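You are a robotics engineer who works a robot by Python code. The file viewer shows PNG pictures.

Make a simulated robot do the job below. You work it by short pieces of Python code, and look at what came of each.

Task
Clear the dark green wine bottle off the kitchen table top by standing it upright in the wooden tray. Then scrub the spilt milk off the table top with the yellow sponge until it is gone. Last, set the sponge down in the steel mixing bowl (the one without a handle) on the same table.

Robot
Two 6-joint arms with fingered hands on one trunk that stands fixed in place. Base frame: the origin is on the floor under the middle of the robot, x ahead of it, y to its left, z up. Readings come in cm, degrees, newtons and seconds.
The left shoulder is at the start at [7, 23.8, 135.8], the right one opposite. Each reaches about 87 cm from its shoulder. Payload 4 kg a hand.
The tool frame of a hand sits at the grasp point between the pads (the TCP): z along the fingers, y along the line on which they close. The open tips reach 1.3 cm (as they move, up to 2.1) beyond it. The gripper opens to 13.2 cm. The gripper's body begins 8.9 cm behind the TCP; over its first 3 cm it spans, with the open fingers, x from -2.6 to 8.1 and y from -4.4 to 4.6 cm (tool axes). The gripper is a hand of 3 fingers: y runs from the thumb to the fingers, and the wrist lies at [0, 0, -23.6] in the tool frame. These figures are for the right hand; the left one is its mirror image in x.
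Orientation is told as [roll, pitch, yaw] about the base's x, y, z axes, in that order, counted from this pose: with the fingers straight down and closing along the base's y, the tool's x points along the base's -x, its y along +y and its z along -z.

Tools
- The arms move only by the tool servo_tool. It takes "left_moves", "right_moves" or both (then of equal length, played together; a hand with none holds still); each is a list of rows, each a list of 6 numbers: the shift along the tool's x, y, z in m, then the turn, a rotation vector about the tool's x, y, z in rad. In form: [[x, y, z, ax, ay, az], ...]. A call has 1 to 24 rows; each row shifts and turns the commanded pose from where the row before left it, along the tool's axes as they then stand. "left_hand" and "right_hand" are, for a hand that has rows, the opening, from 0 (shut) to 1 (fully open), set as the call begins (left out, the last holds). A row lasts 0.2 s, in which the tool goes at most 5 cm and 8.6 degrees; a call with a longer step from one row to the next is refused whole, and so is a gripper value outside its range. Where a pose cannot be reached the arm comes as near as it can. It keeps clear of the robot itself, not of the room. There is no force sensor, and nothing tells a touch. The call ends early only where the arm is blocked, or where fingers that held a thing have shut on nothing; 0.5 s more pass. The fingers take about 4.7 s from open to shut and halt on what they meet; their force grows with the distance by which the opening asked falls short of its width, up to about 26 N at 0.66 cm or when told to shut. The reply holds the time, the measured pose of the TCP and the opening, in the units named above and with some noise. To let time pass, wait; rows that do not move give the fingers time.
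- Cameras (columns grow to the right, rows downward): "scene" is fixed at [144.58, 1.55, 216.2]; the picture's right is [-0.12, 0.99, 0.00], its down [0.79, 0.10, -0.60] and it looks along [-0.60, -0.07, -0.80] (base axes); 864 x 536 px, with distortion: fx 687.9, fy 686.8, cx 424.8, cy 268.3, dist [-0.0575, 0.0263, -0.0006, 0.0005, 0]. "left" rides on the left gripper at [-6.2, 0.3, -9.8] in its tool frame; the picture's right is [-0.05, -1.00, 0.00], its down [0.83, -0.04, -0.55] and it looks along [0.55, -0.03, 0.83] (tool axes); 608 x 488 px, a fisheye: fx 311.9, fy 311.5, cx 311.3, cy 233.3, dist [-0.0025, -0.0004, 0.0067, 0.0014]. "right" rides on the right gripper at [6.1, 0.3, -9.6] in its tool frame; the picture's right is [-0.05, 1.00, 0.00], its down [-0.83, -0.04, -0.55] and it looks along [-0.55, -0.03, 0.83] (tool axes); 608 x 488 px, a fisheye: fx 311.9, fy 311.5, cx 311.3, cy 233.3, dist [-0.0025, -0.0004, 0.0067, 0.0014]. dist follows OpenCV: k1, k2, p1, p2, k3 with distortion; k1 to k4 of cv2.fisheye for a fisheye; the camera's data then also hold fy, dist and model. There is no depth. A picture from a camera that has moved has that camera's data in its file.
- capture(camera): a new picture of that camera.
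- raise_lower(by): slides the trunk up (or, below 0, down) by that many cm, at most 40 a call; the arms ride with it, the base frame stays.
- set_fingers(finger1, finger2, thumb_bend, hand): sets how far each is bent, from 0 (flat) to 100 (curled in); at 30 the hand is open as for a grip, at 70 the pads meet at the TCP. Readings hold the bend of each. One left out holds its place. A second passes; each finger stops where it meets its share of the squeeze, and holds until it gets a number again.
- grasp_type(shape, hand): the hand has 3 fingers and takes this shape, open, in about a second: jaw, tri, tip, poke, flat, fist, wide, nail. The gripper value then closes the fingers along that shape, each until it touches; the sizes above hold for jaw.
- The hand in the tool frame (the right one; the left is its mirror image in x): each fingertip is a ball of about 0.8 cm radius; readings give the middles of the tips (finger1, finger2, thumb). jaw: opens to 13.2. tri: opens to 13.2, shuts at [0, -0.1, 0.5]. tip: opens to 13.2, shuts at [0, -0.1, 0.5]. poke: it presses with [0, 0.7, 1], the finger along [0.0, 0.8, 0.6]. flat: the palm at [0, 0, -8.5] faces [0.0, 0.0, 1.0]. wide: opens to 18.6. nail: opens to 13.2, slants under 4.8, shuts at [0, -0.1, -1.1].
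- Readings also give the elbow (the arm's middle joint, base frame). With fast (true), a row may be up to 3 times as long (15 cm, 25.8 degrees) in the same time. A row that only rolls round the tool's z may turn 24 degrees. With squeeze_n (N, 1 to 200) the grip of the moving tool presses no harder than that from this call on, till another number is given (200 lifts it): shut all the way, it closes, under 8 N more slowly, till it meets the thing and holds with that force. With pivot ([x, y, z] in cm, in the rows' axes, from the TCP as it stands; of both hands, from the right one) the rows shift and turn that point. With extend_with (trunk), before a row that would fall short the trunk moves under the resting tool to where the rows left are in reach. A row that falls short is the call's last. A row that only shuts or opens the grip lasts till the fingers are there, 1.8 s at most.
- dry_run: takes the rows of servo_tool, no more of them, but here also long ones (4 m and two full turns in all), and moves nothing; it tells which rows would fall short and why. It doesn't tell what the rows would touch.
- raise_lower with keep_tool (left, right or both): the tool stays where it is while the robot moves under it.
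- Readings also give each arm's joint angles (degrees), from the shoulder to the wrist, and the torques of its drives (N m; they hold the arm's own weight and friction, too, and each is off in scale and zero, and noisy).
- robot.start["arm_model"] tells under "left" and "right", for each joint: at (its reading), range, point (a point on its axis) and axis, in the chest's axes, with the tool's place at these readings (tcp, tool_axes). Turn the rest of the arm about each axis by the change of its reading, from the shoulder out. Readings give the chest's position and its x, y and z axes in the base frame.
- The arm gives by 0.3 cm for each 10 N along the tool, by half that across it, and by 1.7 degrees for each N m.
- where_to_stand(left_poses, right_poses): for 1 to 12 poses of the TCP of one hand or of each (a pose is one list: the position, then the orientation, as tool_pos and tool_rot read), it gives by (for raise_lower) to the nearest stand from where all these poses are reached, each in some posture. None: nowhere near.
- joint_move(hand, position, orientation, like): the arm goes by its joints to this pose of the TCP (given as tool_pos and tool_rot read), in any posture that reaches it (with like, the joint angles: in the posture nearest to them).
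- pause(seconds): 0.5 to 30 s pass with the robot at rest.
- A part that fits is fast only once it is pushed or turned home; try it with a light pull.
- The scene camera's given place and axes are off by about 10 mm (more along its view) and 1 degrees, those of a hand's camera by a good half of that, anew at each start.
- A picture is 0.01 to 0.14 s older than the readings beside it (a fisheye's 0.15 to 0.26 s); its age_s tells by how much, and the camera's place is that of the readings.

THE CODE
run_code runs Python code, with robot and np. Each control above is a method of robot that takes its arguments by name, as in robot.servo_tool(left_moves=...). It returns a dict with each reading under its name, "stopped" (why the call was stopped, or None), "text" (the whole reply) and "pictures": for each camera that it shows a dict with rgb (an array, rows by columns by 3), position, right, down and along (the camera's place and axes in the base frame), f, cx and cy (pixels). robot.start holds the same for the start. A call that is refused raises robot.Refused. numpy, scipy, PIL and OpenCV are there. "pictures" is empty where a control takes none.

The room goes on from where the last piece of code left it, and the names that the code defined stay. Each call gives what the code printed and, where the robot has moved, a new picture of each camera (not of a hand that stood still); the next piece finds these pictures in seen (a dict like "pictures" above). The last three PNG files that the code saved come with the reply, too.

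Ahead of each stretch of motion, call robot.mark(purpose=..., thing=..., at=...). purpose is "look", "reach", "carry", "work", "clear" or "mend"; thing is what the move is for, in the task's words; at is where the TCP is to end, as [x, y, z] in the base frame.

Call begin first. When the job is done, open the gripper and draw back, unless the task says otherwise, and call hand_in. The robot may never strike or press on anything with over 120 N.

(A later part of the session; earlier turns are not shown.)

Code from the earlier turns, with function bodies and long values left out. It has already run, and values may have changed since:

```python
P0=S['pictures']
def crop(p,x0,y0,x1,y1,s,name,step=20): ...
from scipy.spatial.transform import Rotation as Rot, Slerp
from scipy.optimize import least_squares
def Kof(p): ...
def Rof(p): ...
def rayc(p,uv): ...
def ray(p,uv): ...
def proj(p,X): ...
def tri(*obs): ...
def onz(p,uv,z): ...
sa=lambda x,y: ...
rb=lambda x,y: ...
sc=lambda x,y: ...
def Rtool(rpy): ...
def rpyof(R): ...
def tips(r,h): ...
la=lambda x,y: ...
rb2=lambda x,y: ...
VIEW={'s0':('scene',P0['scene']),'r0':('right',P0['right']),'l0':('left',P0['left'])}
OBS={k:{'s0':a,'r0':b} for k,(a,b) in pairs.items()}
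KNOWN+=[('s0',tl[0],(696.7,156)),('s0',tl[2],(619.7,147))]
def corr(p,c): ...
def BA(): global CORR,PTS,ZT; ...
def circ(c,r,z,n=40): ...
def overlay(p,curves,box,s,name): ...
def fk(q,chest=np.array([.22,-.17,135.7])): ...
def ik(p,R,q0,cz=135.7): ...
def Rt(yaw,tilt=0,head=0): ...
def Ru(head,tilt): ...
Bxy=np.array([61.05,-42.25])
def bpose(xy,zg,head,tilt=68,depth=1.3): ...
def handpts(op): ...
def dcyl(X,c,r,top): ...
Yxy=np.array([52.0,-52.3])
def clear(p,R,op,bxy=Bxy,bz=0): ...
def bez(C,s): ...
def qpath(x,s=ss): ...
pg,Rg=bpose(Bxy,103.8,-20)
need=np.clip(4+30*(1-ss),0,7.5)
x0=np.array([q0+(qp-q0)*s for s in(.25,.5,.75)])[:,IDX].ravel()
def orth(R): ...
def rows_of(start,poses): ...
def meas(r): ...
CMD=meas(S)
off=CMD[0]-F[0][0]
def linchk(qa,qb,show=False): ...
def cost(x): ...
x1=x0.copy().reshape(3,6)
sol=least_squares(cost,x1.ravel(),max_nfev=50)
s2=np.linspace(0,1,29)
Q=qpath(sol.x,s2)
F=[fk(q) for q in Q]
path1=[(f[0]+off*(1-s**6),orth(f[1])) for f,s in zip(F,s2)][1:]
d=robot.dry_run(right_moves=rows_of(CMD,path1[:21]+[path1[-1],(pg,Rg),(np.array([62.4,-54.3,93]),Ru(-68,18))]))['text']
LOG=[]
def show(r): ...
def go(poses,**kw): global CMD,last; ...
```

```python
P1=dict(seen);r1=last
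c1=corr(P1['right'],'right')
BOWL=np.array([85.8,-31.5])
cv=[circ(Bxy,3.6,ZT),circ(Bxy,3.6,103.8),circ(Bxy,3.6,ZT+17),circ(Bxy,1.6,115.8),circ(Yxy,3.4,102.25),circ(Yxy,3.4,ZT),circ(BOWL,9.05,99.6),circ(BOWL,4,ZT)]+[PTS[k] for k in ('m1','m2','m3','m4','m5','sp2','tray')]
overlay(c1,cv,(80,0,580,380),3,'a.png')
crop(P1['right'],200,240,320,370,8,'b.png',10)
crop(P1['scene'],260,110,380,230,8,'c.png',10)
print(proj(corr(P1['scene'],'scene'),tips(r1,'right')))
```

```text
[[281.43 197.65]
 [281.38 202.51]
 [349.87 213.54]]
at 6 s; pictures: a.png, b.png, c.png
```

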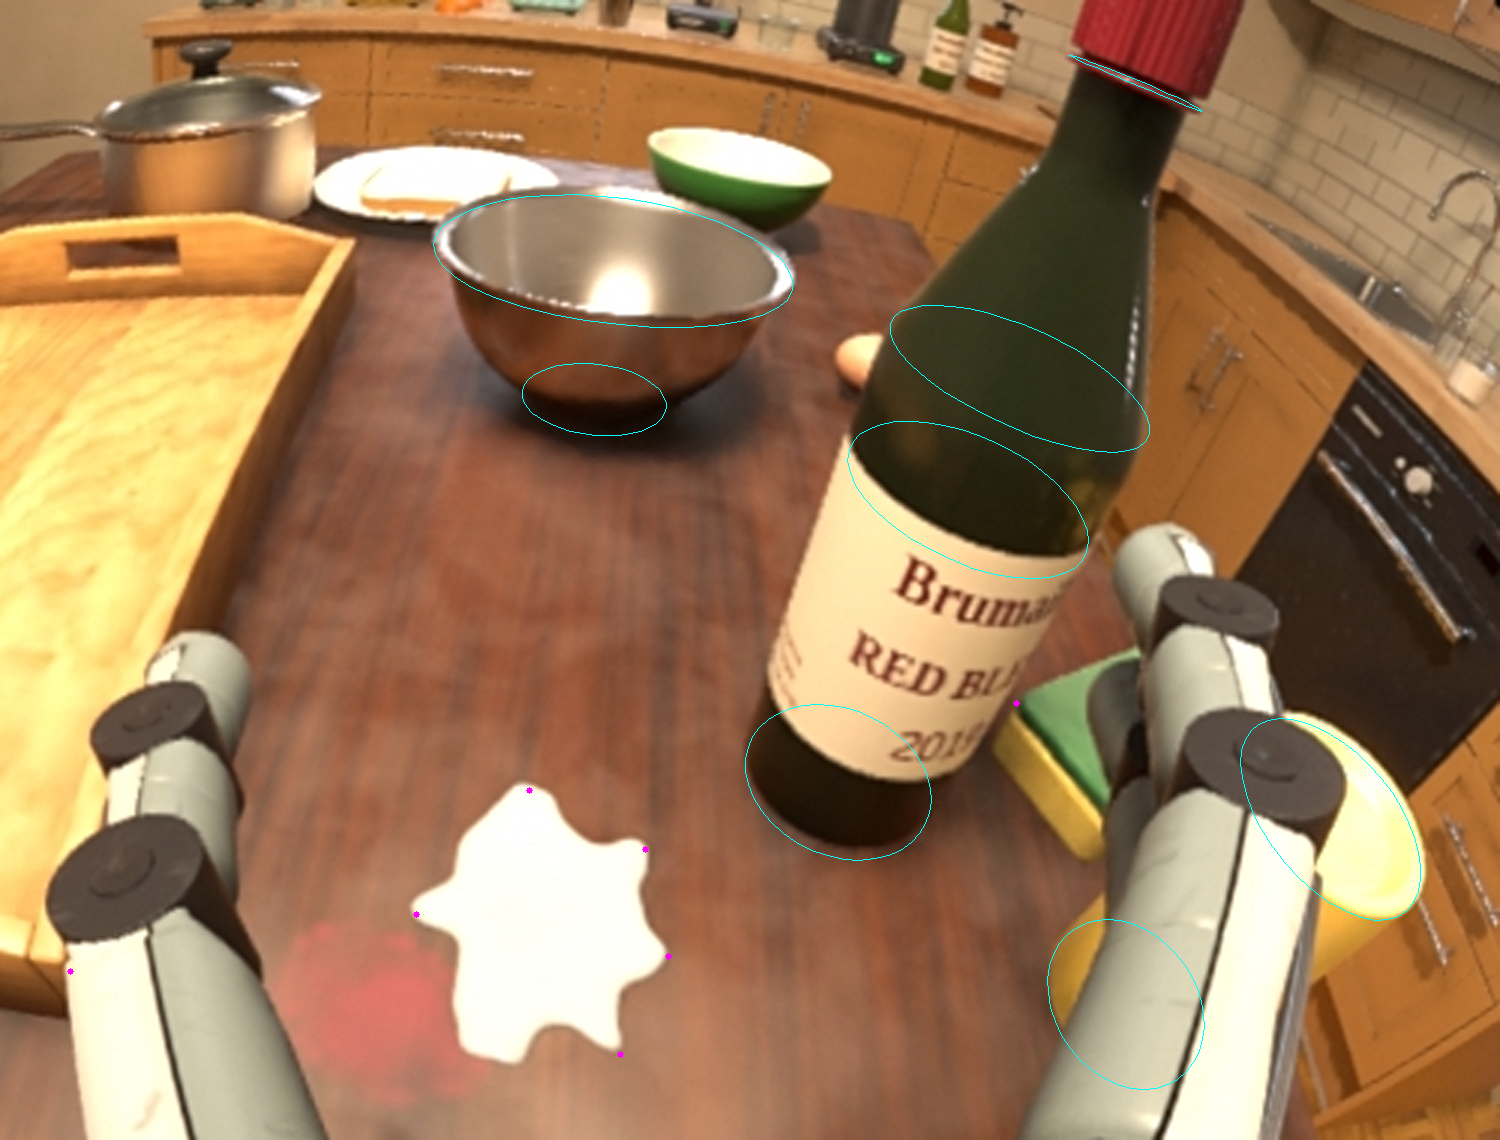

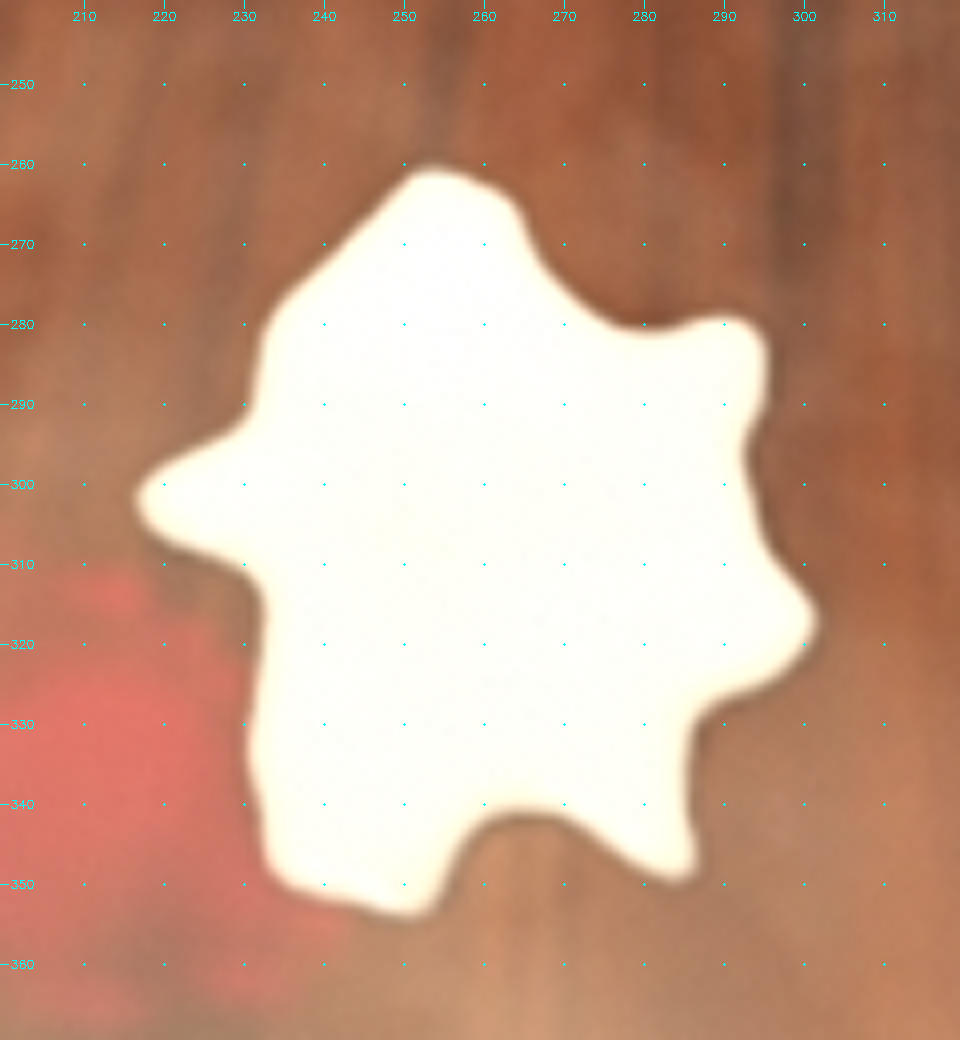

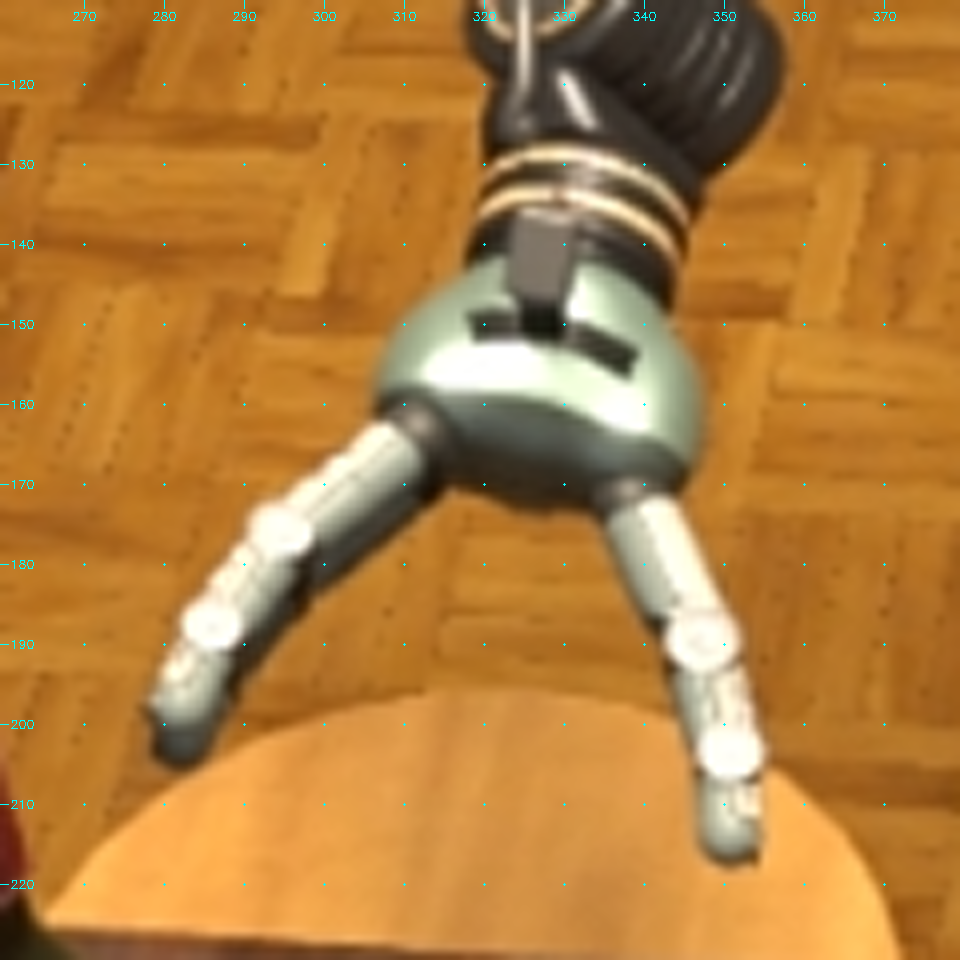

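```python
VIEW['r1']=('right',P1['right'])
for k,uv in dict(m1=(216.5,301.5),m2=(254.5,260),m3=(294,280.5),m5=(301.7,317),m4=(285.7,349.7)).items(): OBS[k]['r1']=uv
OBS['trayFR']={'s0':sc(56,848),'r1':(80+357/3-.5,239/3-.5)}
t1=tips(r1,'right');KNOWN+=[('s0',t1[0],(282,197.7)),('s0',t1[2],(350.6,213.6))]
BA()
c1=corr(P1['right'],'right')
# bottle axis from silhouettes in this view
for a,b in [((848,440),(1096,535)),((768,665),(975,755))]:
    hs=[]
    for u in (a,b):
        o,d=ray(c1,(80+u[0]/3-.5,u[1]/3-.5));n=np.array([-d[1],d[0]])/np.hypot(d[0],d[1]);hs.append(n@(PTS['captop'][:2]-o[:2]))
    print(hs)
Bxy=PTS['captop'][:2].copy()
pg,Rg=bpose(Bxy,104.3,-20,68,1.2)
def curve(ctrl,R1,n,ease=True,R0_=None,rspan=(0,1)):
    p0,Ra=CMD if R0_ is None else R0_
    C=[p0]+[np.array(c,float) for c in ctrl];u=np.linspace(0,1,300);Pp=bez(C,u)
    L=np.r_[0,np.cumsum(np.linalg.norm(np.diff(Pp,axis=0),axis=1)+1e-9)];L/=L[-1]
    t=np.linspace(0,1,n+1)[1:]
    if ease: t=.35*t+.65*(3*t**2-2*t**3)
    sl=Slerp([0,1],Rot.from_matrix([Ra,R1]))
    return [(bez(C,np.interp(s,L,u))[0],sl(float(np.clip((s-rspan[0])/(rspan[1]-rspan[0]),0,1))).as_matrix()) for s in t]
pa=curve([[50.5,-37.5,107.3],pg-8*Rg[:,2],pg],Rg,11,rspan=(0,.7))
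cl=np.array([clear(p,R,13.2) for p,R in pa]);print(cl.T,np.array([clear(p,R,11) for p,R in pa]).T,pg)
if cl.min()>1 and np.linalg.norm(Bxy-[61.05,-42.25])<.6:
    r=go(pa,right_hand=.84)
```

```text
{'scene': array([-0.38,  0.19, -1.12, -0.18,  0.16,  1.76]), 'right': array([ 0.45,  0.01, -1.64, -0.25,  0.37, -0.04]), 'left': array([-0.28,  0.35,  0.12, -0.13, -0.28,  0.34])} ZT 90.89541490739862 0.1302178854458583 rms 0.5800998510829783 4.102704429020452
captop [ 61.1  -42.21 120.86] [0.16 0.11 0.12]
ycup [ 51.93 -52.33 102.34] [0.13 0.12 0.19]
m1 [ 54.02 -27.91  90.91] [0.11 0.09 0.14]
m2 [ 59.25 -30.98  90.92] [0.12 0.09 0.14]
m3 [ 57.27 -35.06  90.91] [0.11 0.08 0.14]
m4 [ 49.99 -34.45  90.86] [0.1  0.09 0.15]
m5 [ 53.33 -35.84  90.89] [0.1  0.08 0.14]
egg [ 90.12 -48.09  93.04] [0.18 0.16 0.26]
sp1 [ 67.41 -56.78  94.  ] [0.17 0.15 0.22]
sp2 [ 63.05 -48.63  93.96] [0.16 0.14 0.22]
sp3 [ 61.95 -59.76  93.94] [0.16 0.14 0.22]
tray [ 48.5  -19.71  95.16] [0.15 0.13 0.22]
trayNL [45.93 11.21 95.31] [0.18 0.14 0.22]
trayFL [91.66 15.18 95.18] [0.2  0.19 0.35]
tabNL [42.62 29.78 90.88] [0.18 0.14 0.16]
trayFR [ 94.45 -15.47  95.38] [0.17 0.16 0.24]
[np.float64(-3.6164282607810807), np.float64(3.696516701352354)]
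[np.float64(-3.759118024348102), np.float64(3.8939520872583215)]
[[6.61 6.22 5.66 4.98 4.3  3.74 3.33 2.98 2.68 2.22 1.83]
 [8.33 7.29 6.05 4.79 3.64 2.71 2.07 2.08 2.22 2.53 2.63]] [[6.7  6.17 5.43 4.55 3.65 2.89 2.33 1.9  1.81 1.81 1.61]
 [9.11 8.03 6.76 5.47 4.31 3.42 2.9  2.77 2.81 2.92 3.01]] [ 62.15 -42.59 103.85]
t 8.6 stop None pos [ 61.71 -42.61 103.9 ] err [-0.44 -0.02  0.05] rerr [0.14 0.06 0.08] open 11.02 bend [37.0, 37.0, 37.0]
  q [-0.1, 26.4, 0.0, 107.4, -9.2, -46.2, 128.6] tau [9.84, 5.26, 1.21, 5.15, -0.3, 0.49, -0.06] chest [0.2, 0.01, 135.72]
at 9 s; pictures: scene, right
```

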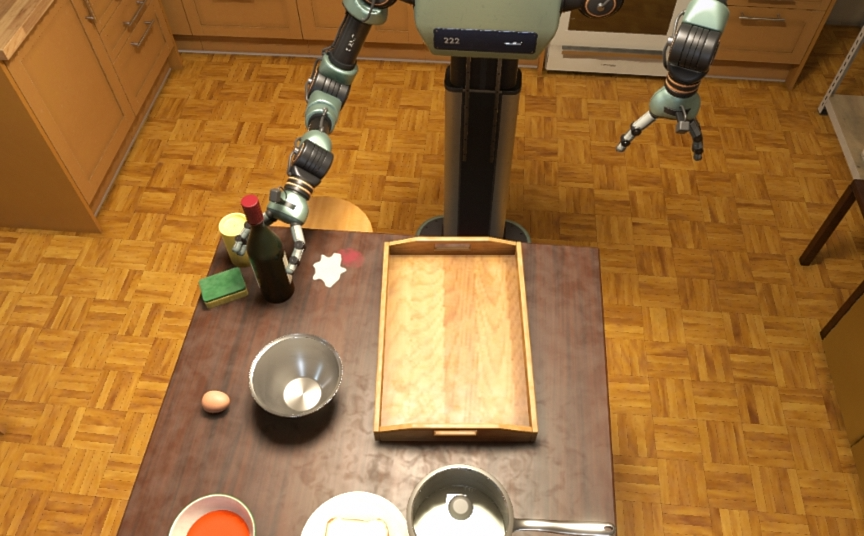

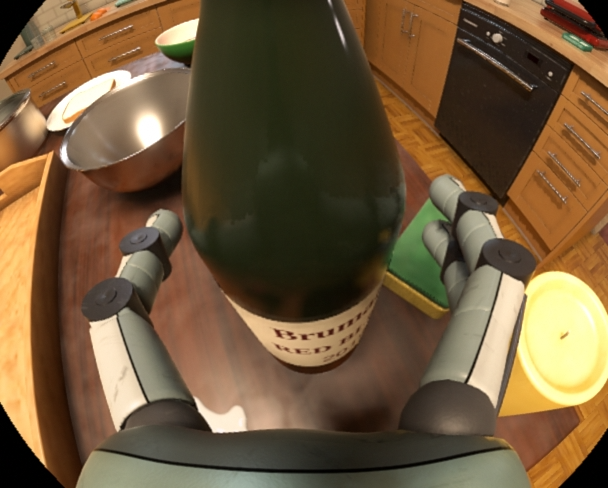

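```python
P2=dict(seen);r2=last
p,R=meas(last);print('bottle axis in tool',R.T@(np.r_[Bxy,104.3]-p))
pn=CMD[0]+[.55,-.05,0]
r=go([(CMD[0]+[.3,-.03,0],Rg),(pn,Rg)]+[(pn,Rg)]*7,right_hand=0.0)
print(r['right_fingertips'])
```

```text
bottle axis in tool [ 0.1  -0.17 -0.81]
t 10.8 stop None pos [ 62.43 -42.67 103.81] err [-0.27 -0.03 -0.04] rerr [0.1  0.07 0.09] open 6.43 bend [53.0, 49.0, 50.0]
  q [1.1, 25.9, 0.0, 106.0, -9.0, -45.9, 127.7] tau [10.75, 5.91, 0.91, 5.27, -0.14, 0.7, 0.01] chest [0.18, -0.01, 135.72]
[[1.14, 3.65, 0.54], [-1.19, 4.18, 0.54], [0.01, -4.2, 0.42]]
at 11 s; pictures: scene, right
```

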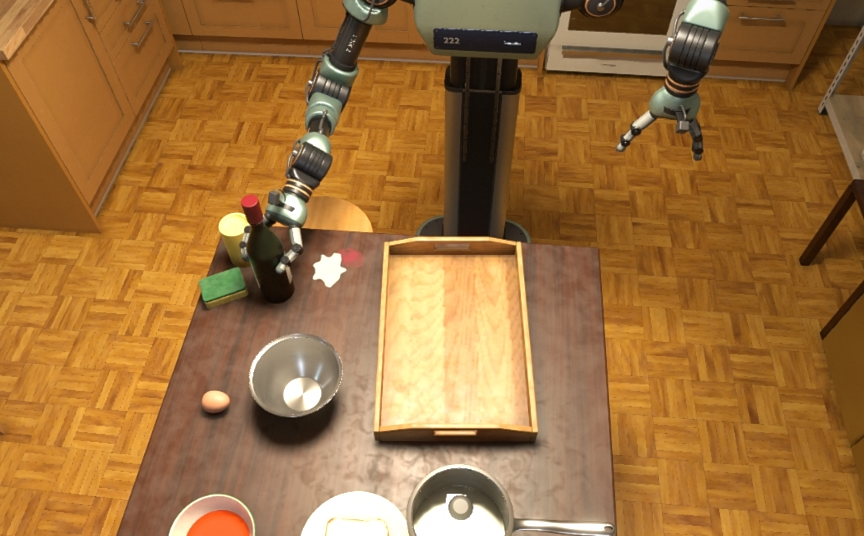

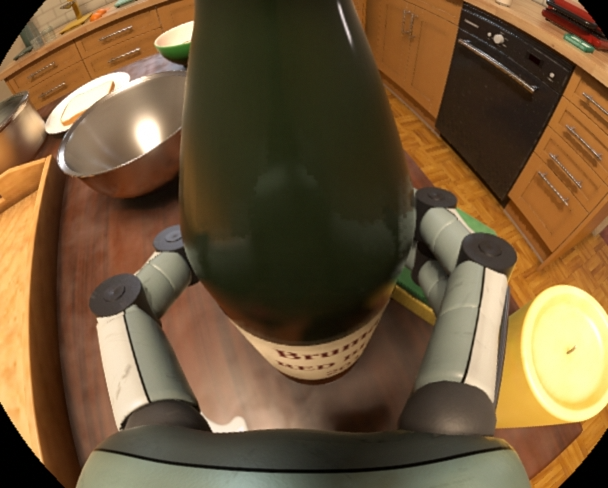

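```python
P3=dict(seen);r3=last
pG,RG=meas(last)
base_t=RG.T@(np.r_[Bxy,ZT]-pG); top_t=RG.T@(PTS['captop']-pG)
TXY=np.array([63.,-7.5])
pp,Rp=bpose(TXY,104.3+.8,20,68,1.6)
robot.mark(purpose='carry',thing='dark green wine bottle',at=[float(v) for v in pp])
p0=CMD[0]
r=go(curve([p0+[0,0,6],p0+[.1,1.5,8.5],p0+[.4,6,8.8]],Ru(-14,68),9,rspan=(.3,1)))
p,R=meas(r);print('top pred',proj(corr(P0['scene'],'scene'),p+R@top_t),r['right_fingertips'])
```

```text
t 13.1 stop None pos [ 62.87 -36.66 112.67] err [-0.23 -0.02  0.02] rerr [ 0.02  0.1  -0.  ] open 0.53 bend [72.0, 71.0, 72.0]
  q [7.5, 22.2, 0.0, 117.8, -1.6, -60.3, 115.3] tau [11.34, 4.89, 1.0, 5.42, -0.26, 0.74, -0.04] chest [0.2, 0.04, 135.72]
top pred [269.57 170.49] [[1.18, 0.33, 0.32], [-1.14, 0.64, 0.31], [0.0, -0.42, -0.01]]
at 13 s; pictures: scene, right
```

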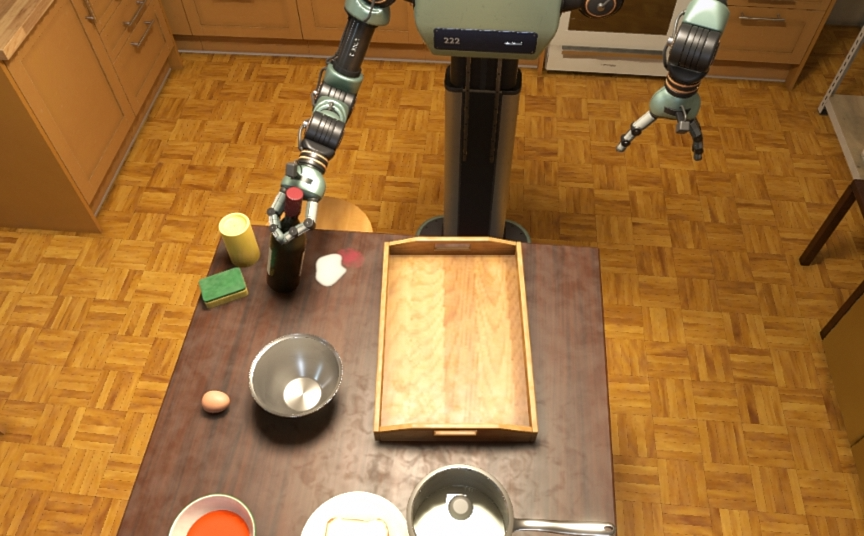

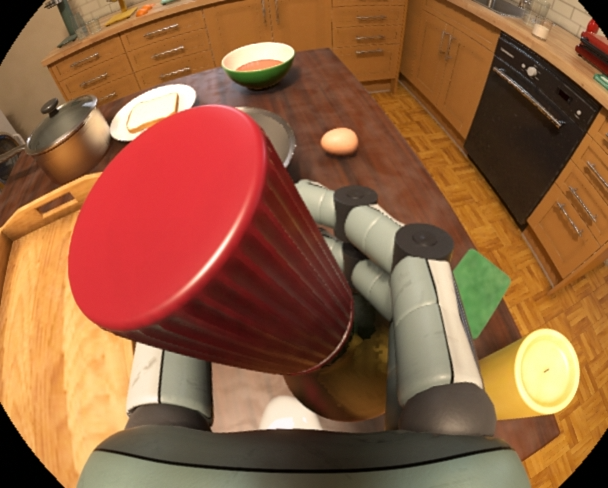

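```python
P4=dict(seen);r4=last
print(last['text'])
crop(P4['scene'],220,140,380,310,7,'a.png',10)
crop(P4['right'],0,0,608,488,2,'b.png',40)
crop(P3['scene'],220,140,380,310,7,'c.png',10)
print(r3['text'])
```

```text
t: 13.1
left_tool_pos: [41.05, 36.12, 121.84]
left_tool_rot: [0.0, 0.2, 0.0]
left_opening: 13.23
left_shape: jaw
left_bend: [30.0, 30.0, 30.0]
left_fingertips: [[-1.25, 7.41, 0.52], [1.16, 7.45, 0.5], [0.0, -7.56, 0.3]]
left_joint angles: [-8.8, 140.0, 0.0, 119.2, -47.3, 59.8, -68.8]
left_joint torques: [7.4, 9.15, -0.42, -3.88, -0.14, -0.08, -0.06]
left_elbow: [13.66, 44.46, 159.58]
right_tool_pos: [62.87, -36.66, 112.67]
right_tool_rot: [0.0, 67.9, 166.0]
right_opening: 0.53
right_shape: jaw
right_bend: [72.0, 71.0, 72.0]
right_fingertips: [[1.18, 0.33, 0.32], [-1.14, 0.64, 0.31], [0.0, -0.42, -0.01]]
right_joint angles: [7.5, 22.2, 0.0, 117.8, -1.6, -60.3, 115.3]
right_joint torques: [11.34, 4.89, 1.0, 5.42, -0.26, 0.74, -0.04]
right_elbow: [13.45, -35.8, 107.02]
right joints allow a turn about the tool's z of: [50.0, -280.0]
trunk travel left (down, up): [-80.3, 13.7]
chest position: [0.2, 0.04, 135.72]
chest axes: [[1.0, 0.0, -0.0021], [0.0, 1.0, -0.0004], [0.0021, 0.0004, 1.0]]
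t: 10.8
left_tool_pos: [41.04, 36.08, 121.86]
left_tool_rot: [0.0, 0.2, 0.0]
left_opening: 13.23
left_shape: jaw
left_bend: [30.0, 30.0, 30.0]
left_fingertips: [[-1.25, 7.41, 0.52], [1.16, 7.45, 0.5], [0.0, -7.56, 0.3]]
left_joint angles: [-8.8, 140.1, 0.0, 119.1, -47.2, 59.9, -68.8]
left_joint torques: [7.75, 8.33, -0.42, -4.1, -0.14, -0.07, -0.04]
left_elbow: [13.74, 44.37, 159.44]
right_tool_pos: [62.43, -42.67, 103.81]
right_tool_rot: [-0.2, 67.9, 159.9]
right_opening: 6.43
right_shape: jaw
right_bend: [53.0, 49.0, 50.0]
right_fingertips: [[1.14, 3.65, 0.54], [-1.19, 4.18, 0.54], [0.01, -4.2, 0.42]]
right_joint angles: [1.1, 25.9, 0.0, 106.0, -9.0, -45.9, 127.7]
right_joint torques: [10.75, 5.91, 0.91, 5.27, -0.14, 0.7, 0.01]
right_elbow: [10.63, -37.83, 106.89]
right joints allow a turn about the tool's z of: [40.0, -300.0]
trunk travel left (down, up): [-80.3, 13.7]
chest position: [0.18, -0.01, 135.72]
chest axes: [[1.0, -0.0001, -0.0019], [0.0001, 1.0, 0.0], [0.0019, 0.0, 1.0]]
at 13 s; pictures: a.png, b.png, c.png
```

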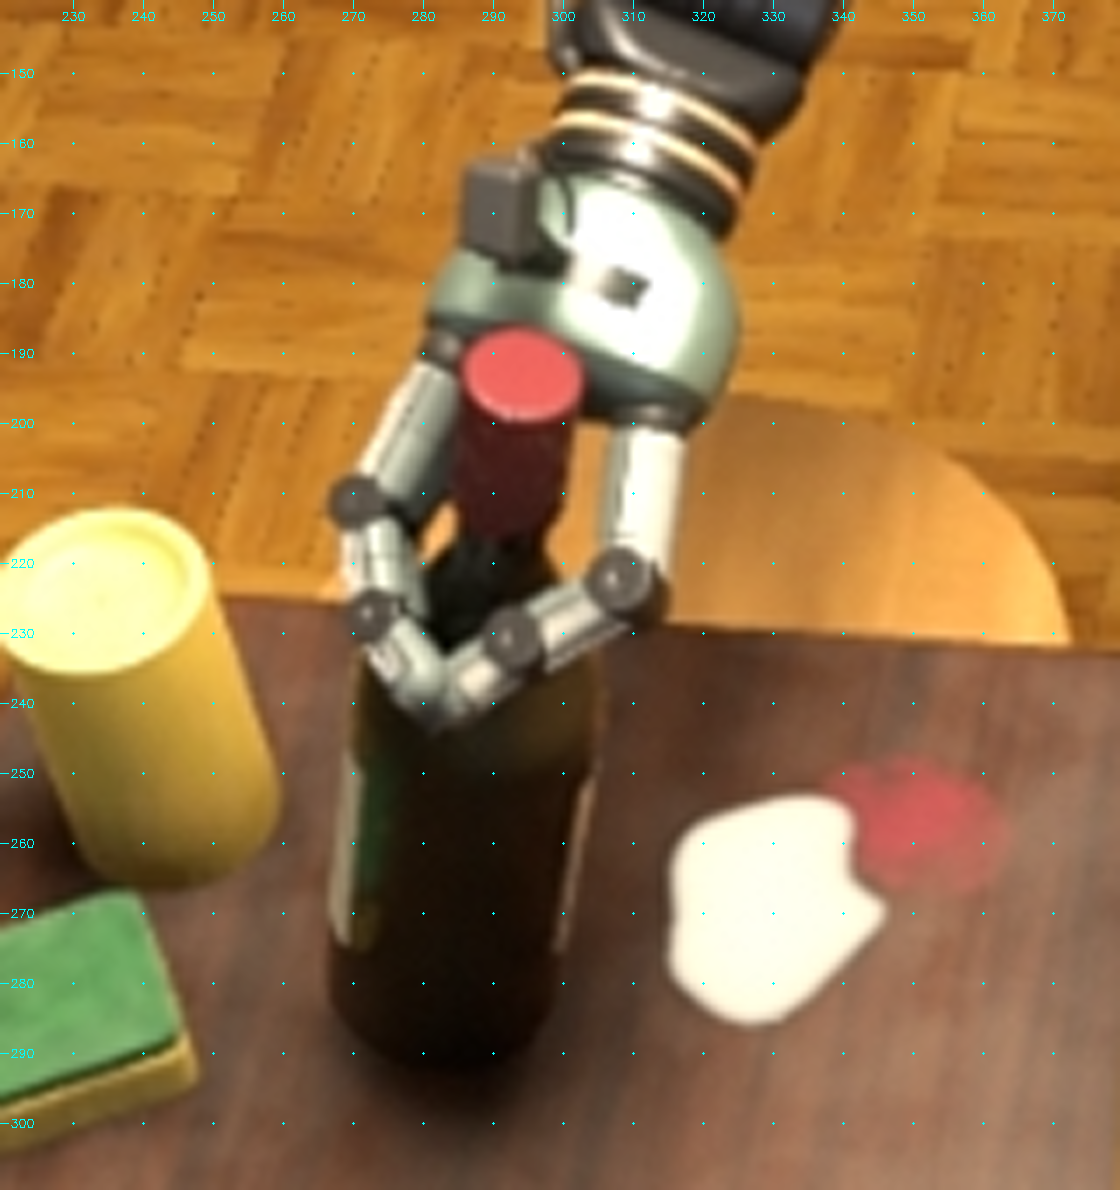

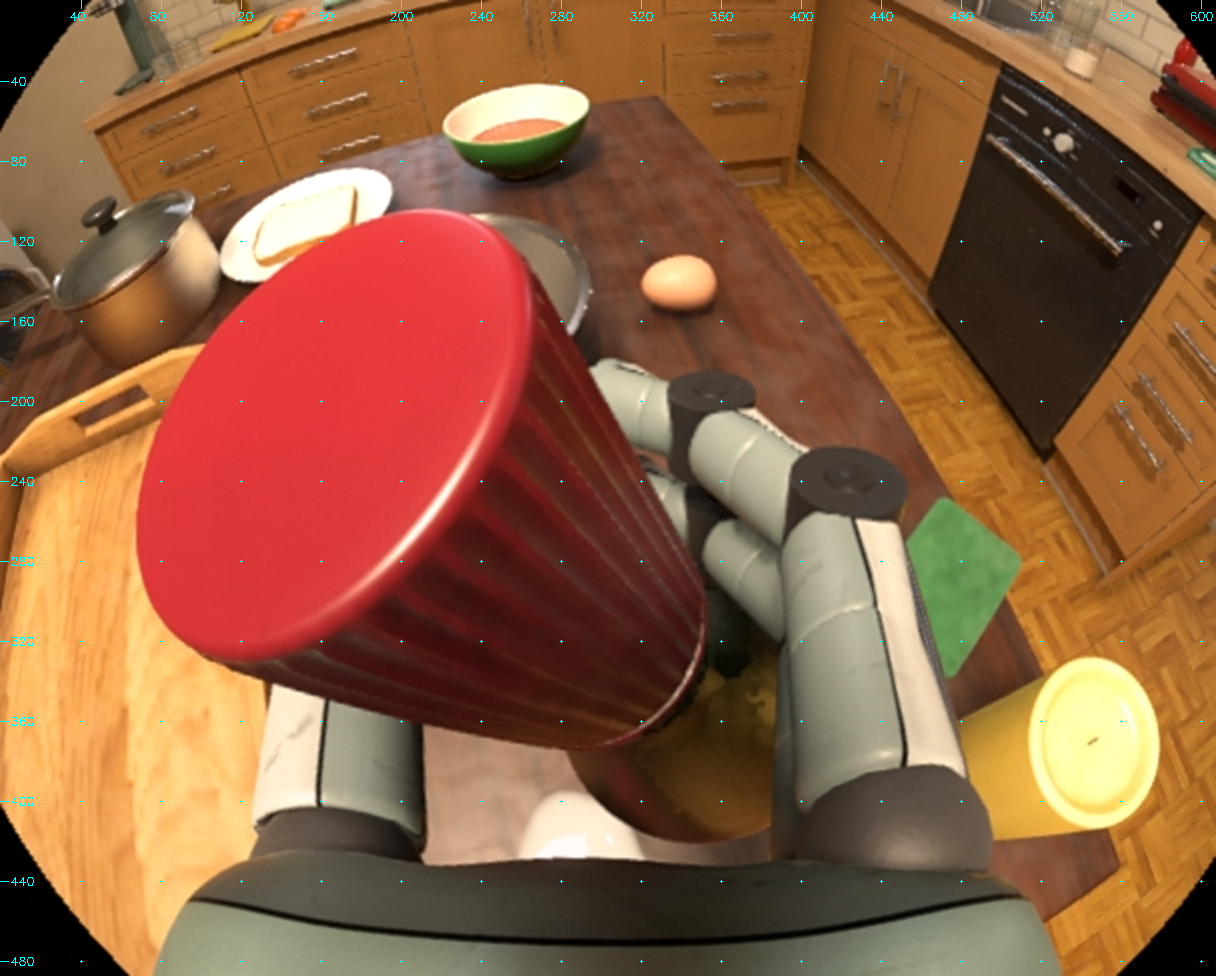

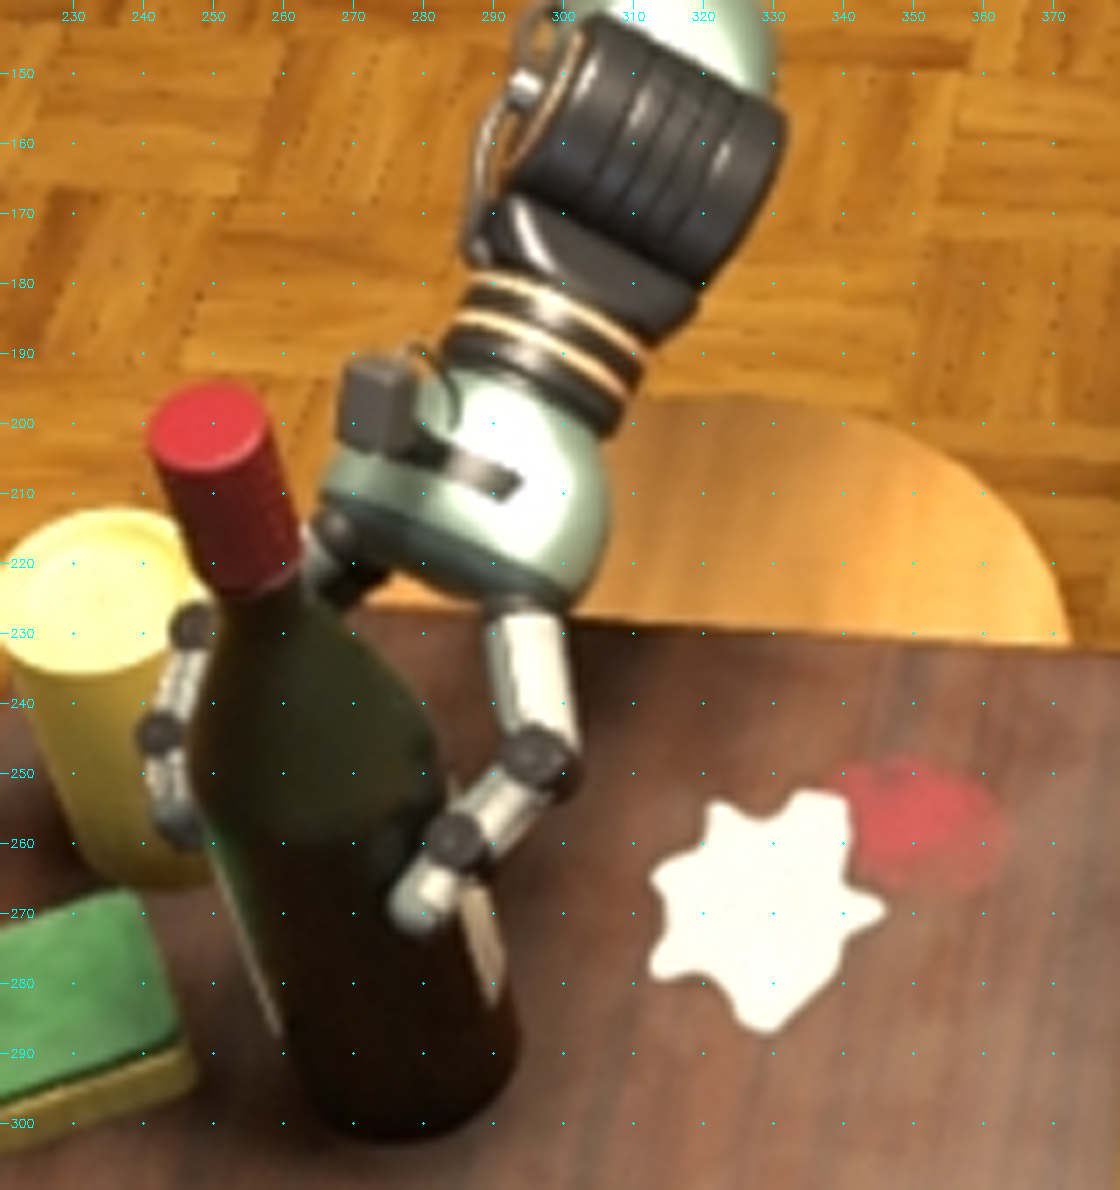

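```python
cs=corr(P4['scene'],'scene');c4=corr(P4['right'],'right')
s7=lambda x,y:(220+x/7-.5,140+y/7-.5);h2=lambda x,y:(x/2-.5,y/2-.5)
def fitbottle(sil,rim,pts,botrim,x0):
    def un(x):
        a=np.array([x[3],x[4],1.]);return x[:3],a/np.linalg.norm(a)
    def f(x):
        b,a=un(x);r=[]
        for c,uv,rad in sil:
            o,d=ray(c,uv);n=np.cross(d,a);n/=np.linalg.norm(n);r.append(abs(n@(b-o))-rad)
        for c,uv,h,rad in rim+botrim:
            o,d=ray(c,uv);C=b+h*a;X=o+d*((C-o)@a)/(d@a);r.append((np.linalg.norm(X-C)-rad)*.7)
        for c,uv,h in pts:
            o,d=ray(c,uv);r+=list(np.cross(b+h*a-o,d))
        return np.array(r)
    s=least_squares(f,x0);b,a=un(s.x);print('res',s.fun)
    t=np.arccos(a[2]);print('base',b,'axis',a,'tilt',np.degrees(t),'top',b+30*a,'lowest',b[2]-3.3*np.sin(t));return b,a
print('reference (upright)')
fitbottle([(cs,s7(222,850),3.7),(cs,s7(278,1025),3.7),(cs,s7(503,990),3.7),(cs,s7(290,530),1.62),(cs,s7(180,530),1.62)],[],[(cs,s7(210,427),30),(corr(P0['right'],'right'),rb(596,1111),30)],[(cs,s7(410,1140),0.2,3.4)],[61,-42,91,0,0])
sil=[(cs,s7(331,930),3.7),(cs,s7(343,770),3.7),(cs,s7(572,930),3.7),(cs,s7(597,775),3.7),(c4,h2(640,455),1.62),(c4,h2(560,310),1.62),(c4,h2(420,722),1.62),(c4,h2(300,690),1.62)]
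rim=[(c4,h2(*u),29.9,1.6) for u in [(138,520),(170,400),(270,275),(430,210),(170,622)]]
b,a=fitbottle(sil,rim,[(cs,s7(521,375),30)],[(cs,s7(440,1067),0.2,3.4)],[58,-40,92,0,.2])
p,R=meas(last);print('axis in tool',R.T@a,[ (h,R.T@(b+h*a-p)) for h in (18,20,22,24,25,30)])
```

```text
reference (upright)
res [-0.32 -0.13 -0.27 -0.3  -0.07  0.03  0.06  0.02 -0.06 -0.01 -0.03 -0.02]
base [ 61.03 -42.31  90.82] axis [0. 0. 1.] tilt 0.2905032177845113 top [ 61.13 -42.2  120.82] lowest 90.80733238481378
res [ 0.04  0.07  0.04  0.09  0.12  0.09  0.06  0.07 -0.01  0.01  0.03  0.01  0.   -0.01  0.11 -0.11 -0.06]
base [ 58.74 -41.46  91.76] axis [-0.01  0.24  0.97] tilt 14.094815004896708 top [ 58.39 -34.16 120.85] lowest 90.95447385660177
axis in tool [ 0.87 -0.23 -0.43] [(18, array([-4.75,  1.46, -2.51])), (20, array([-3.  ,  0.99, -3.37])), (22, array([-1.26,  0.53, -4.23])), (24, array([ 0.49,  0.06, -5.09])), (25, array([ 1.36, -0.17, -5.52])), (30, array([ 5.72, -1.34, -7.67]))]
at 13 s; pictures: none, as the robot has not moved
```

```python
B2=np.array([58.75,-41.55])
tgt=CMD[0]+[0,-5.8,0]
robot.mark(purpose='mend',thing='dark green wine bottle',at=[float(v) for v in tgt])
r=go(curve([tgt],CMD[1],12))
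r=robot.capture(camera='scene');crop(r['pictures']['scene'],220,140,380,310,7,'a.png',10)
```

```text
t 16.3 stop None pos [ 63.   -42.58 112.68] err [-0.1  -0.14  0.03] rerr [ 0.07  0.29 -0.1 ] open 0.01 bend [72.0, 71.0, 72.0]
  q [5.2, 37.8, 0.0, 114.1, 7.1, -54.4, 124.2] tau [11.56, 6.84, 1.13, 4.74, -0.48, 0.64, -0.03] chest [0.2, -0.02, 135.72]
at 16 s; pictures: scene, right, a.png
```

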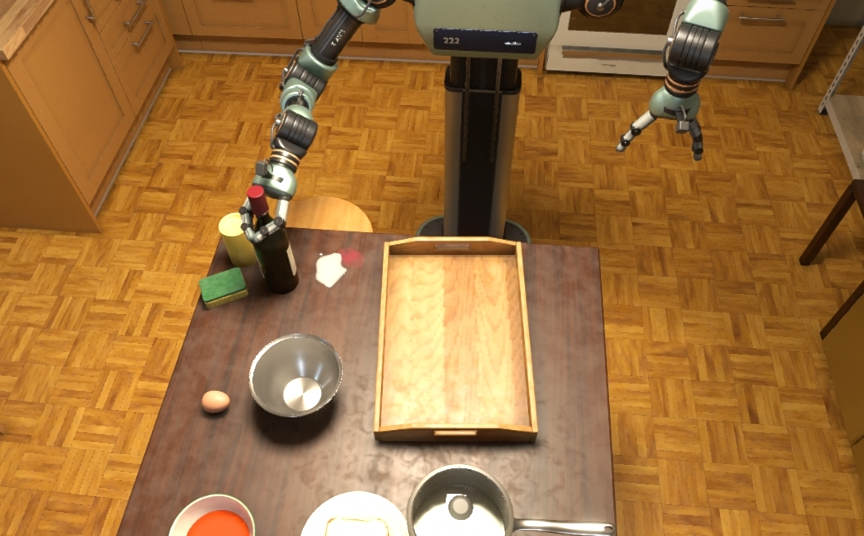

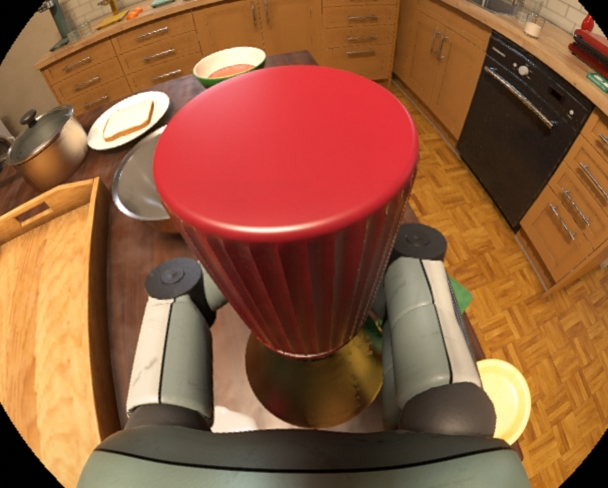

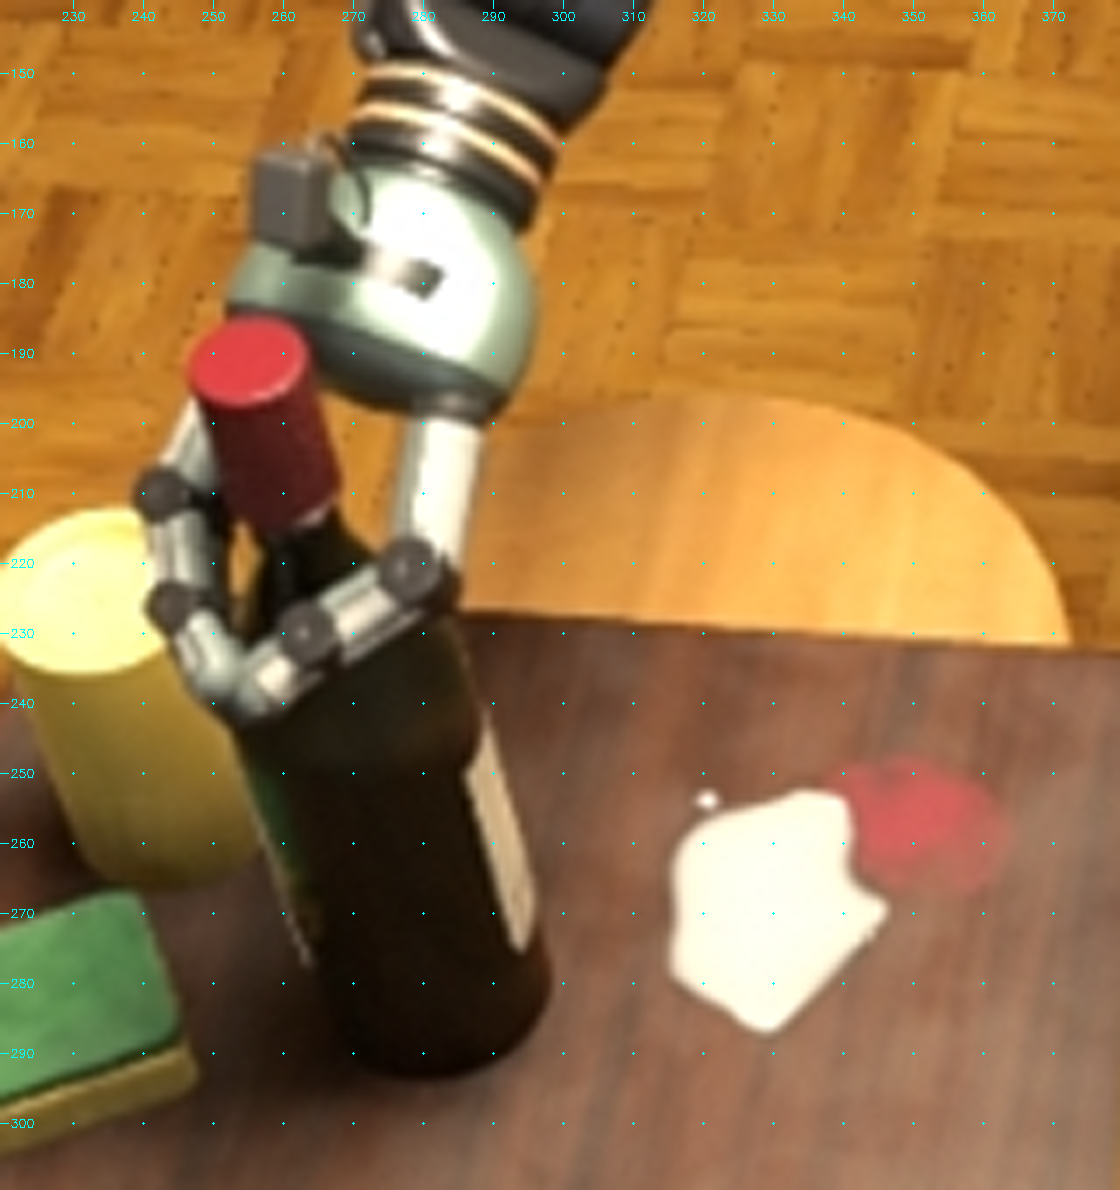

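```python
P5=dict(seen);r5=last
cs=corr(P5['scene'],'scene');c5=corr(P5['right'],'right')
sil=[(cs,s7(262,850),3.6),(cs,s7(303,960),3.6),(cs,s7(538,920),3.6),(cs,s7(495,730),3.6),(c5,(222,298),1.62),(c5,(385,275),1.62),(c5,(188,245),1.62),(c5,(402,220),1.62)]
rim=[(c5,u,29.9,1.6) for u in [(154,160),(200,94),(290,65),(375,85),(419,150)]]
b,a=fitbottle(sil,rim,[(cs,s7(249,362),30)],[(cs,s7(440,1079),0.2,3.4)],[58,-41,91,0,0])
p,R=meas(last);print([ (h,R.T@(b+h*a-p)) for h in (22,24,30)])
def onplane_tool(c,uv,r,x):
    p,R=meas(r);o,d=ray(c,uv);o=R.T@(o-p);d=R.T@d;return o+d*(x-o[0])/d[0]
for nm,Pk,rk,L in [('open',P1,r1,[(122,290,1.1),(129,240,1),(502,254,2.3),(486,200,2.2)]),('11',P2,r2,[(108,296,1.1),(139,239,1),(510,256,2.3),(478,201,2.2)]),('6.4',P3,r3,[(115,292,1.1),(172,238,1),(490,248,2.3),(436,197,2.2)]),('shut',P5,r5,[(172,275,1.1),(420,238,2.3),(356,195,2.2)])]:
    print(nm,[onplane_tool(corr(Pk['right'],'right'),(u,v),rk,x) for u,v,x in L])
print([onplane_tool(cs,s7(*u[:2]),r3,u[2]) for u in [(540,752,1.1),(452,841,1),(415,905,0),(520,600,0.5),(190,622,2.3),(160,733,2.2)]])
```

```text
res [ 0.23  0.13  0.08  0.34  0.02  0.09 -0.04  0.06 -0.05  0.    0.07  0.02  0.03 -0.03  0.14 -0.12 -0.07]
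base [ 58.79 -41.77  90.91] axis [-0.01 -0.    1.  ] tilt 0.4667034031669601 top [ 58.54 -41.81 120.91] lowest 90.88514278852601
[(22, array([-1.47,  0.31, -4.2 ])), (24, array([ 0.37,  0.32, -4.98])), (30, array([ 5.9 ,  0.34, -7.29]))]
open [array([ 1.1 , -5.82, -4.73]), array([ 1.  , -7.15, -1.7 ]), array([ 2.3 ,  5.59, -5.15]), array([ 2.2 ,  6.79, -1.9 ])]
11 [array([ 1.1 , -5.91, -5.12]), array([ 1.  , -6.32, -1.83]), array([ 2.3 ,  5.79, -5.31]), array([ 2.2 ,  6.36, -2.09])]
6.4 [array([ 1.1 , -5.66, -5.09]), array([ 1.  , -4.71, -2.05]), array([ 2.3 ,  5.28, -5.14]), array([ 2.2 ,  4.78, -2.05])]
shut [array([ 1.1 , -3.61, -4.41]), array([ 2.3 ,  3.32, -4.71]), array([ 2.2 ,  2.01, -2.06])]
[array([ 1.1 , -6.2 , -4.97]), array([ 1.  , -4.82, -1.57]), array([ 0.  , -4.13,  0.48]), array([ 0.5 , -3.13, -9.15]), array([ 2.3 ,  5.48, -4.63]), array([ 2.2 ,  4.78, -1.2 ])]
at 16 s; pictures: none, as the robot has not moved
```

```python
Bxy=np.array([58.57,-41.8])
for cz in (135.7,124,118):
  print(cz);q=np.array(last['right_joint angles'])
  for xy,z,h,d in [(Bxy,114.5,-16,4.2),(Bxy,102.6,-16,4.4),(Bxy,110.6,-14,4.4),((62,-24),110.6,5,4.4),((65,-7),110,20,4.4),((65,-7),103.4,20,4.4),((65,-7),106,20,-6.5)]:
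    p,R=bpose(xy,z,h,87,d);q,e,el=ik(p,R,q,cz);print(p,q,round(e,2),el)
  for p,R in [((61,-51,106),Ru(-68,18)),((62.4,-54.3,93),Ru(-68,18)),((50,-32,93),Ru(-10,18)),((54,-32,98),Ru(-10,18)),((60,-32,93),Ru(-10,18))]:
    q,e,el=ik(np.array(p),R,q,cz);print(p,q,round(e,2),el)
```

```text
135.7
[ 62.6  -42.96 114.28] [ -1.35  32.92   0.   111.74 -22.53 -34.11 143.61] 0.0 [  9.34 -41.29 108.77]
[ 62.79 -43.01 102.37] [ -2.81  22.53   0.    93.75 -55.57 -17.81 168.44] 0.0 [  8.52 -36.15 106.03]
[ 62.83 -42.86 110.37] [ -2.85  30.6    0.   106.26 -27.63 -26.35 147.22] 0.0 [  8.6  -40.19 108.04]
[ 66.38 -23.62 110.37] [  3.83   3.89   0.   105.46  14.32 -22.58  80.36] 0.0 [ 12.1  -26.05 104.04]
[ 69.13  -5.5  109.77] [ 10.76 -17.98   0.    93.01  34.69 -26.62  39.11] 0.0 [ 15.61 -13.98 106.35]
[ 69.13  -5.5  103.17] [ 10.1  -15.23   0.    82.33  57.54 -18.87  17.41] 0.0 [ 15.35 -15.45 105.82]
[ 58.9   -9.22 106.34] [ -8.79 -15.79   0.   109.78  47.77 -28.53  28.01] 0.0 [  5.23 -15.15 104.8 ]
(61, -51, 106) [  44.48   26.35    0.     69.54    4.78 -105.35  142.51] 0.0 [ 29.24 -38.1  117.35]
(62.4, -54.3, 93) [ 45.19  24.61   0.    44.01   3.07 -80.47 141.51] 0.0 [ 29.76 -37.22 117.33]
(50, -32, 93) [  5.38  16.25   0.   109.19  12.88 -96.36 104.49] 0.0 [ 12.85 -32.84 105.39]
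(54, -32, 98) [  15.78   15.05    0.    105.65   12.3  -103.35  102.92] 0.0 [ 18.28 -32.19 106.77]
(60, -32, 93) [ 23.02  10.63   0.    86.06   7.51 -91.36  98.72] 0.0 [ 22.05 -29.78 107.92]
124
[ 62.6  -42.96 114.28] [  7.97  44.06   0.   121.57  -5.14 -50.65 137.28] 0.0 [ 13.14 -46.16 101.65]
[ 62.79 -43.01 102.37] [ -1.06  32.54   0.   111.09 -22.67 -33.63 143.42] 0.0 [  9.47 -41.11  96.97]
[ 62.83 -42.86 110.37] [  3.51  42.65   0.   118.56  -8.58 -43.18 139.6 ] 0.0 [ 11.41 -45.59 100.69]
[ 66.38 -23.62 110.37] [ 12.59   5.16   0.   117.71   9.32 -43.2   87.91] 0.0 [ 16.86 -26.75  93.54]
[ 69.13  -5.5  109.77] [ 17.51 -22.85   0.   105.45  15.79 -43.07  55.54] 0.0 [ 18.72 -11.42  96.77]
[ 69.13  -5.5  103.17] [ 12.85 -20.19   0.    99.39  24.62 -33.68  48.1 ] 0.0 [ 16.59 -12.81  95.38]
[ 58.9   -9.22 106.34] [ -2.67 -23.     0.   125.04  25.61 -46.6   46.39] 0.15 [  8.59 -11.34  94.43]
(61, -51, 106) [  57.81   26.4     0.     67.6     0.79 -115.    137.15] 1.26 [ 32.87 -38.12 111.28]
(62.4, -54.3, 93) [ 48.67  27.62   0.    58.62   4.5  -98.36 139.6 ] 0.0 [ 30.28 -38.73 107.54]
(50, -32, 93) [  15.64   21.31    0.    119.02   20.38 -115.    109.36] 0.27 [ 17.91 -35.52  96.09]
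(54, -32, 98) [  24.63   21.81    0.    112.8    22.57 -115.    107.87] 2.42 [ 22.1  -35.78  98.24]
(60, -32, 93) [  31.36   12.42    0.     95.69    9.52 -109.21   99.74] 0.0 [ 25.82 -30.76  98.87]
118
[ 62.6  -42.96 114.28] [ 16.17  47.35   0.   123.57   3.17 -58.33 133.22] 0.0 [ 15.9  -47.45  98.02]
[ 62.79 -43.01 102.37] [  2.63  38.42   0.   117.13 -13.37 -42.37 139.57] 0.0 [ 11.12 -43.79  93.09]
[ 62.83 -42.86 110.37] [  9.94  47.86   0.   121.93   0.01 -50.95 136.99] 0.0 [ 13.64 -47.64  97.38]
[ 66.38 -23.62 110.37] [ 19.88   5.64   0.   121.07   8.9  -53.74  89.68] 0.0 [ 20.64 -27.02  89.06]
[ 69.13  -5.5  109.77] [ 24.08 -23.     0.   108.53  11.48 -51.67  61.14] 0.51 [ 21.75 -11.34  92.33]
[ 69.13  -5.5  103.17] [ 17.   -22.63   0.   105.    16.47 -42.22  54.97] 0.0 [ 18.49 -11.54  90.62]
[ 58.9   -9.22 106.34] [  4.72 -23.     0.   129.79  19.57 -56.88  54.17] 0.88 [ 12.39 -11.34  88.88]
(61, -51, 106) [  70.16   24.46    0.     56.15   -5.46 -115.    132.89] 3.07 [ 35.44 -37.14 110.95]
(62.4, -54.3, 93) [  53.65   28.3     0.     61.1     3.52 -105.39  137.69] 0.0 [ 31.48 -39.07 103.73]
(50, -32, 93) [  18.59   32.59    0.    122.95   36.11 -115.    118.14] 2.87 [ 18.42 -41.13  93.4 ]
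(54, -32, 98) [  27.58   32.07    0.    116.39   37.68 -115.    115.33] 5.12 [ 22.21 -40.89  95.35]
(60, -32, 93) [  36.87   13.4     0.     97.3    10.99 -115.    100.01] 1.07 [ 28.08 -31.3   94.89]
at 16 s; pictures: none, as the robot has not moved
```

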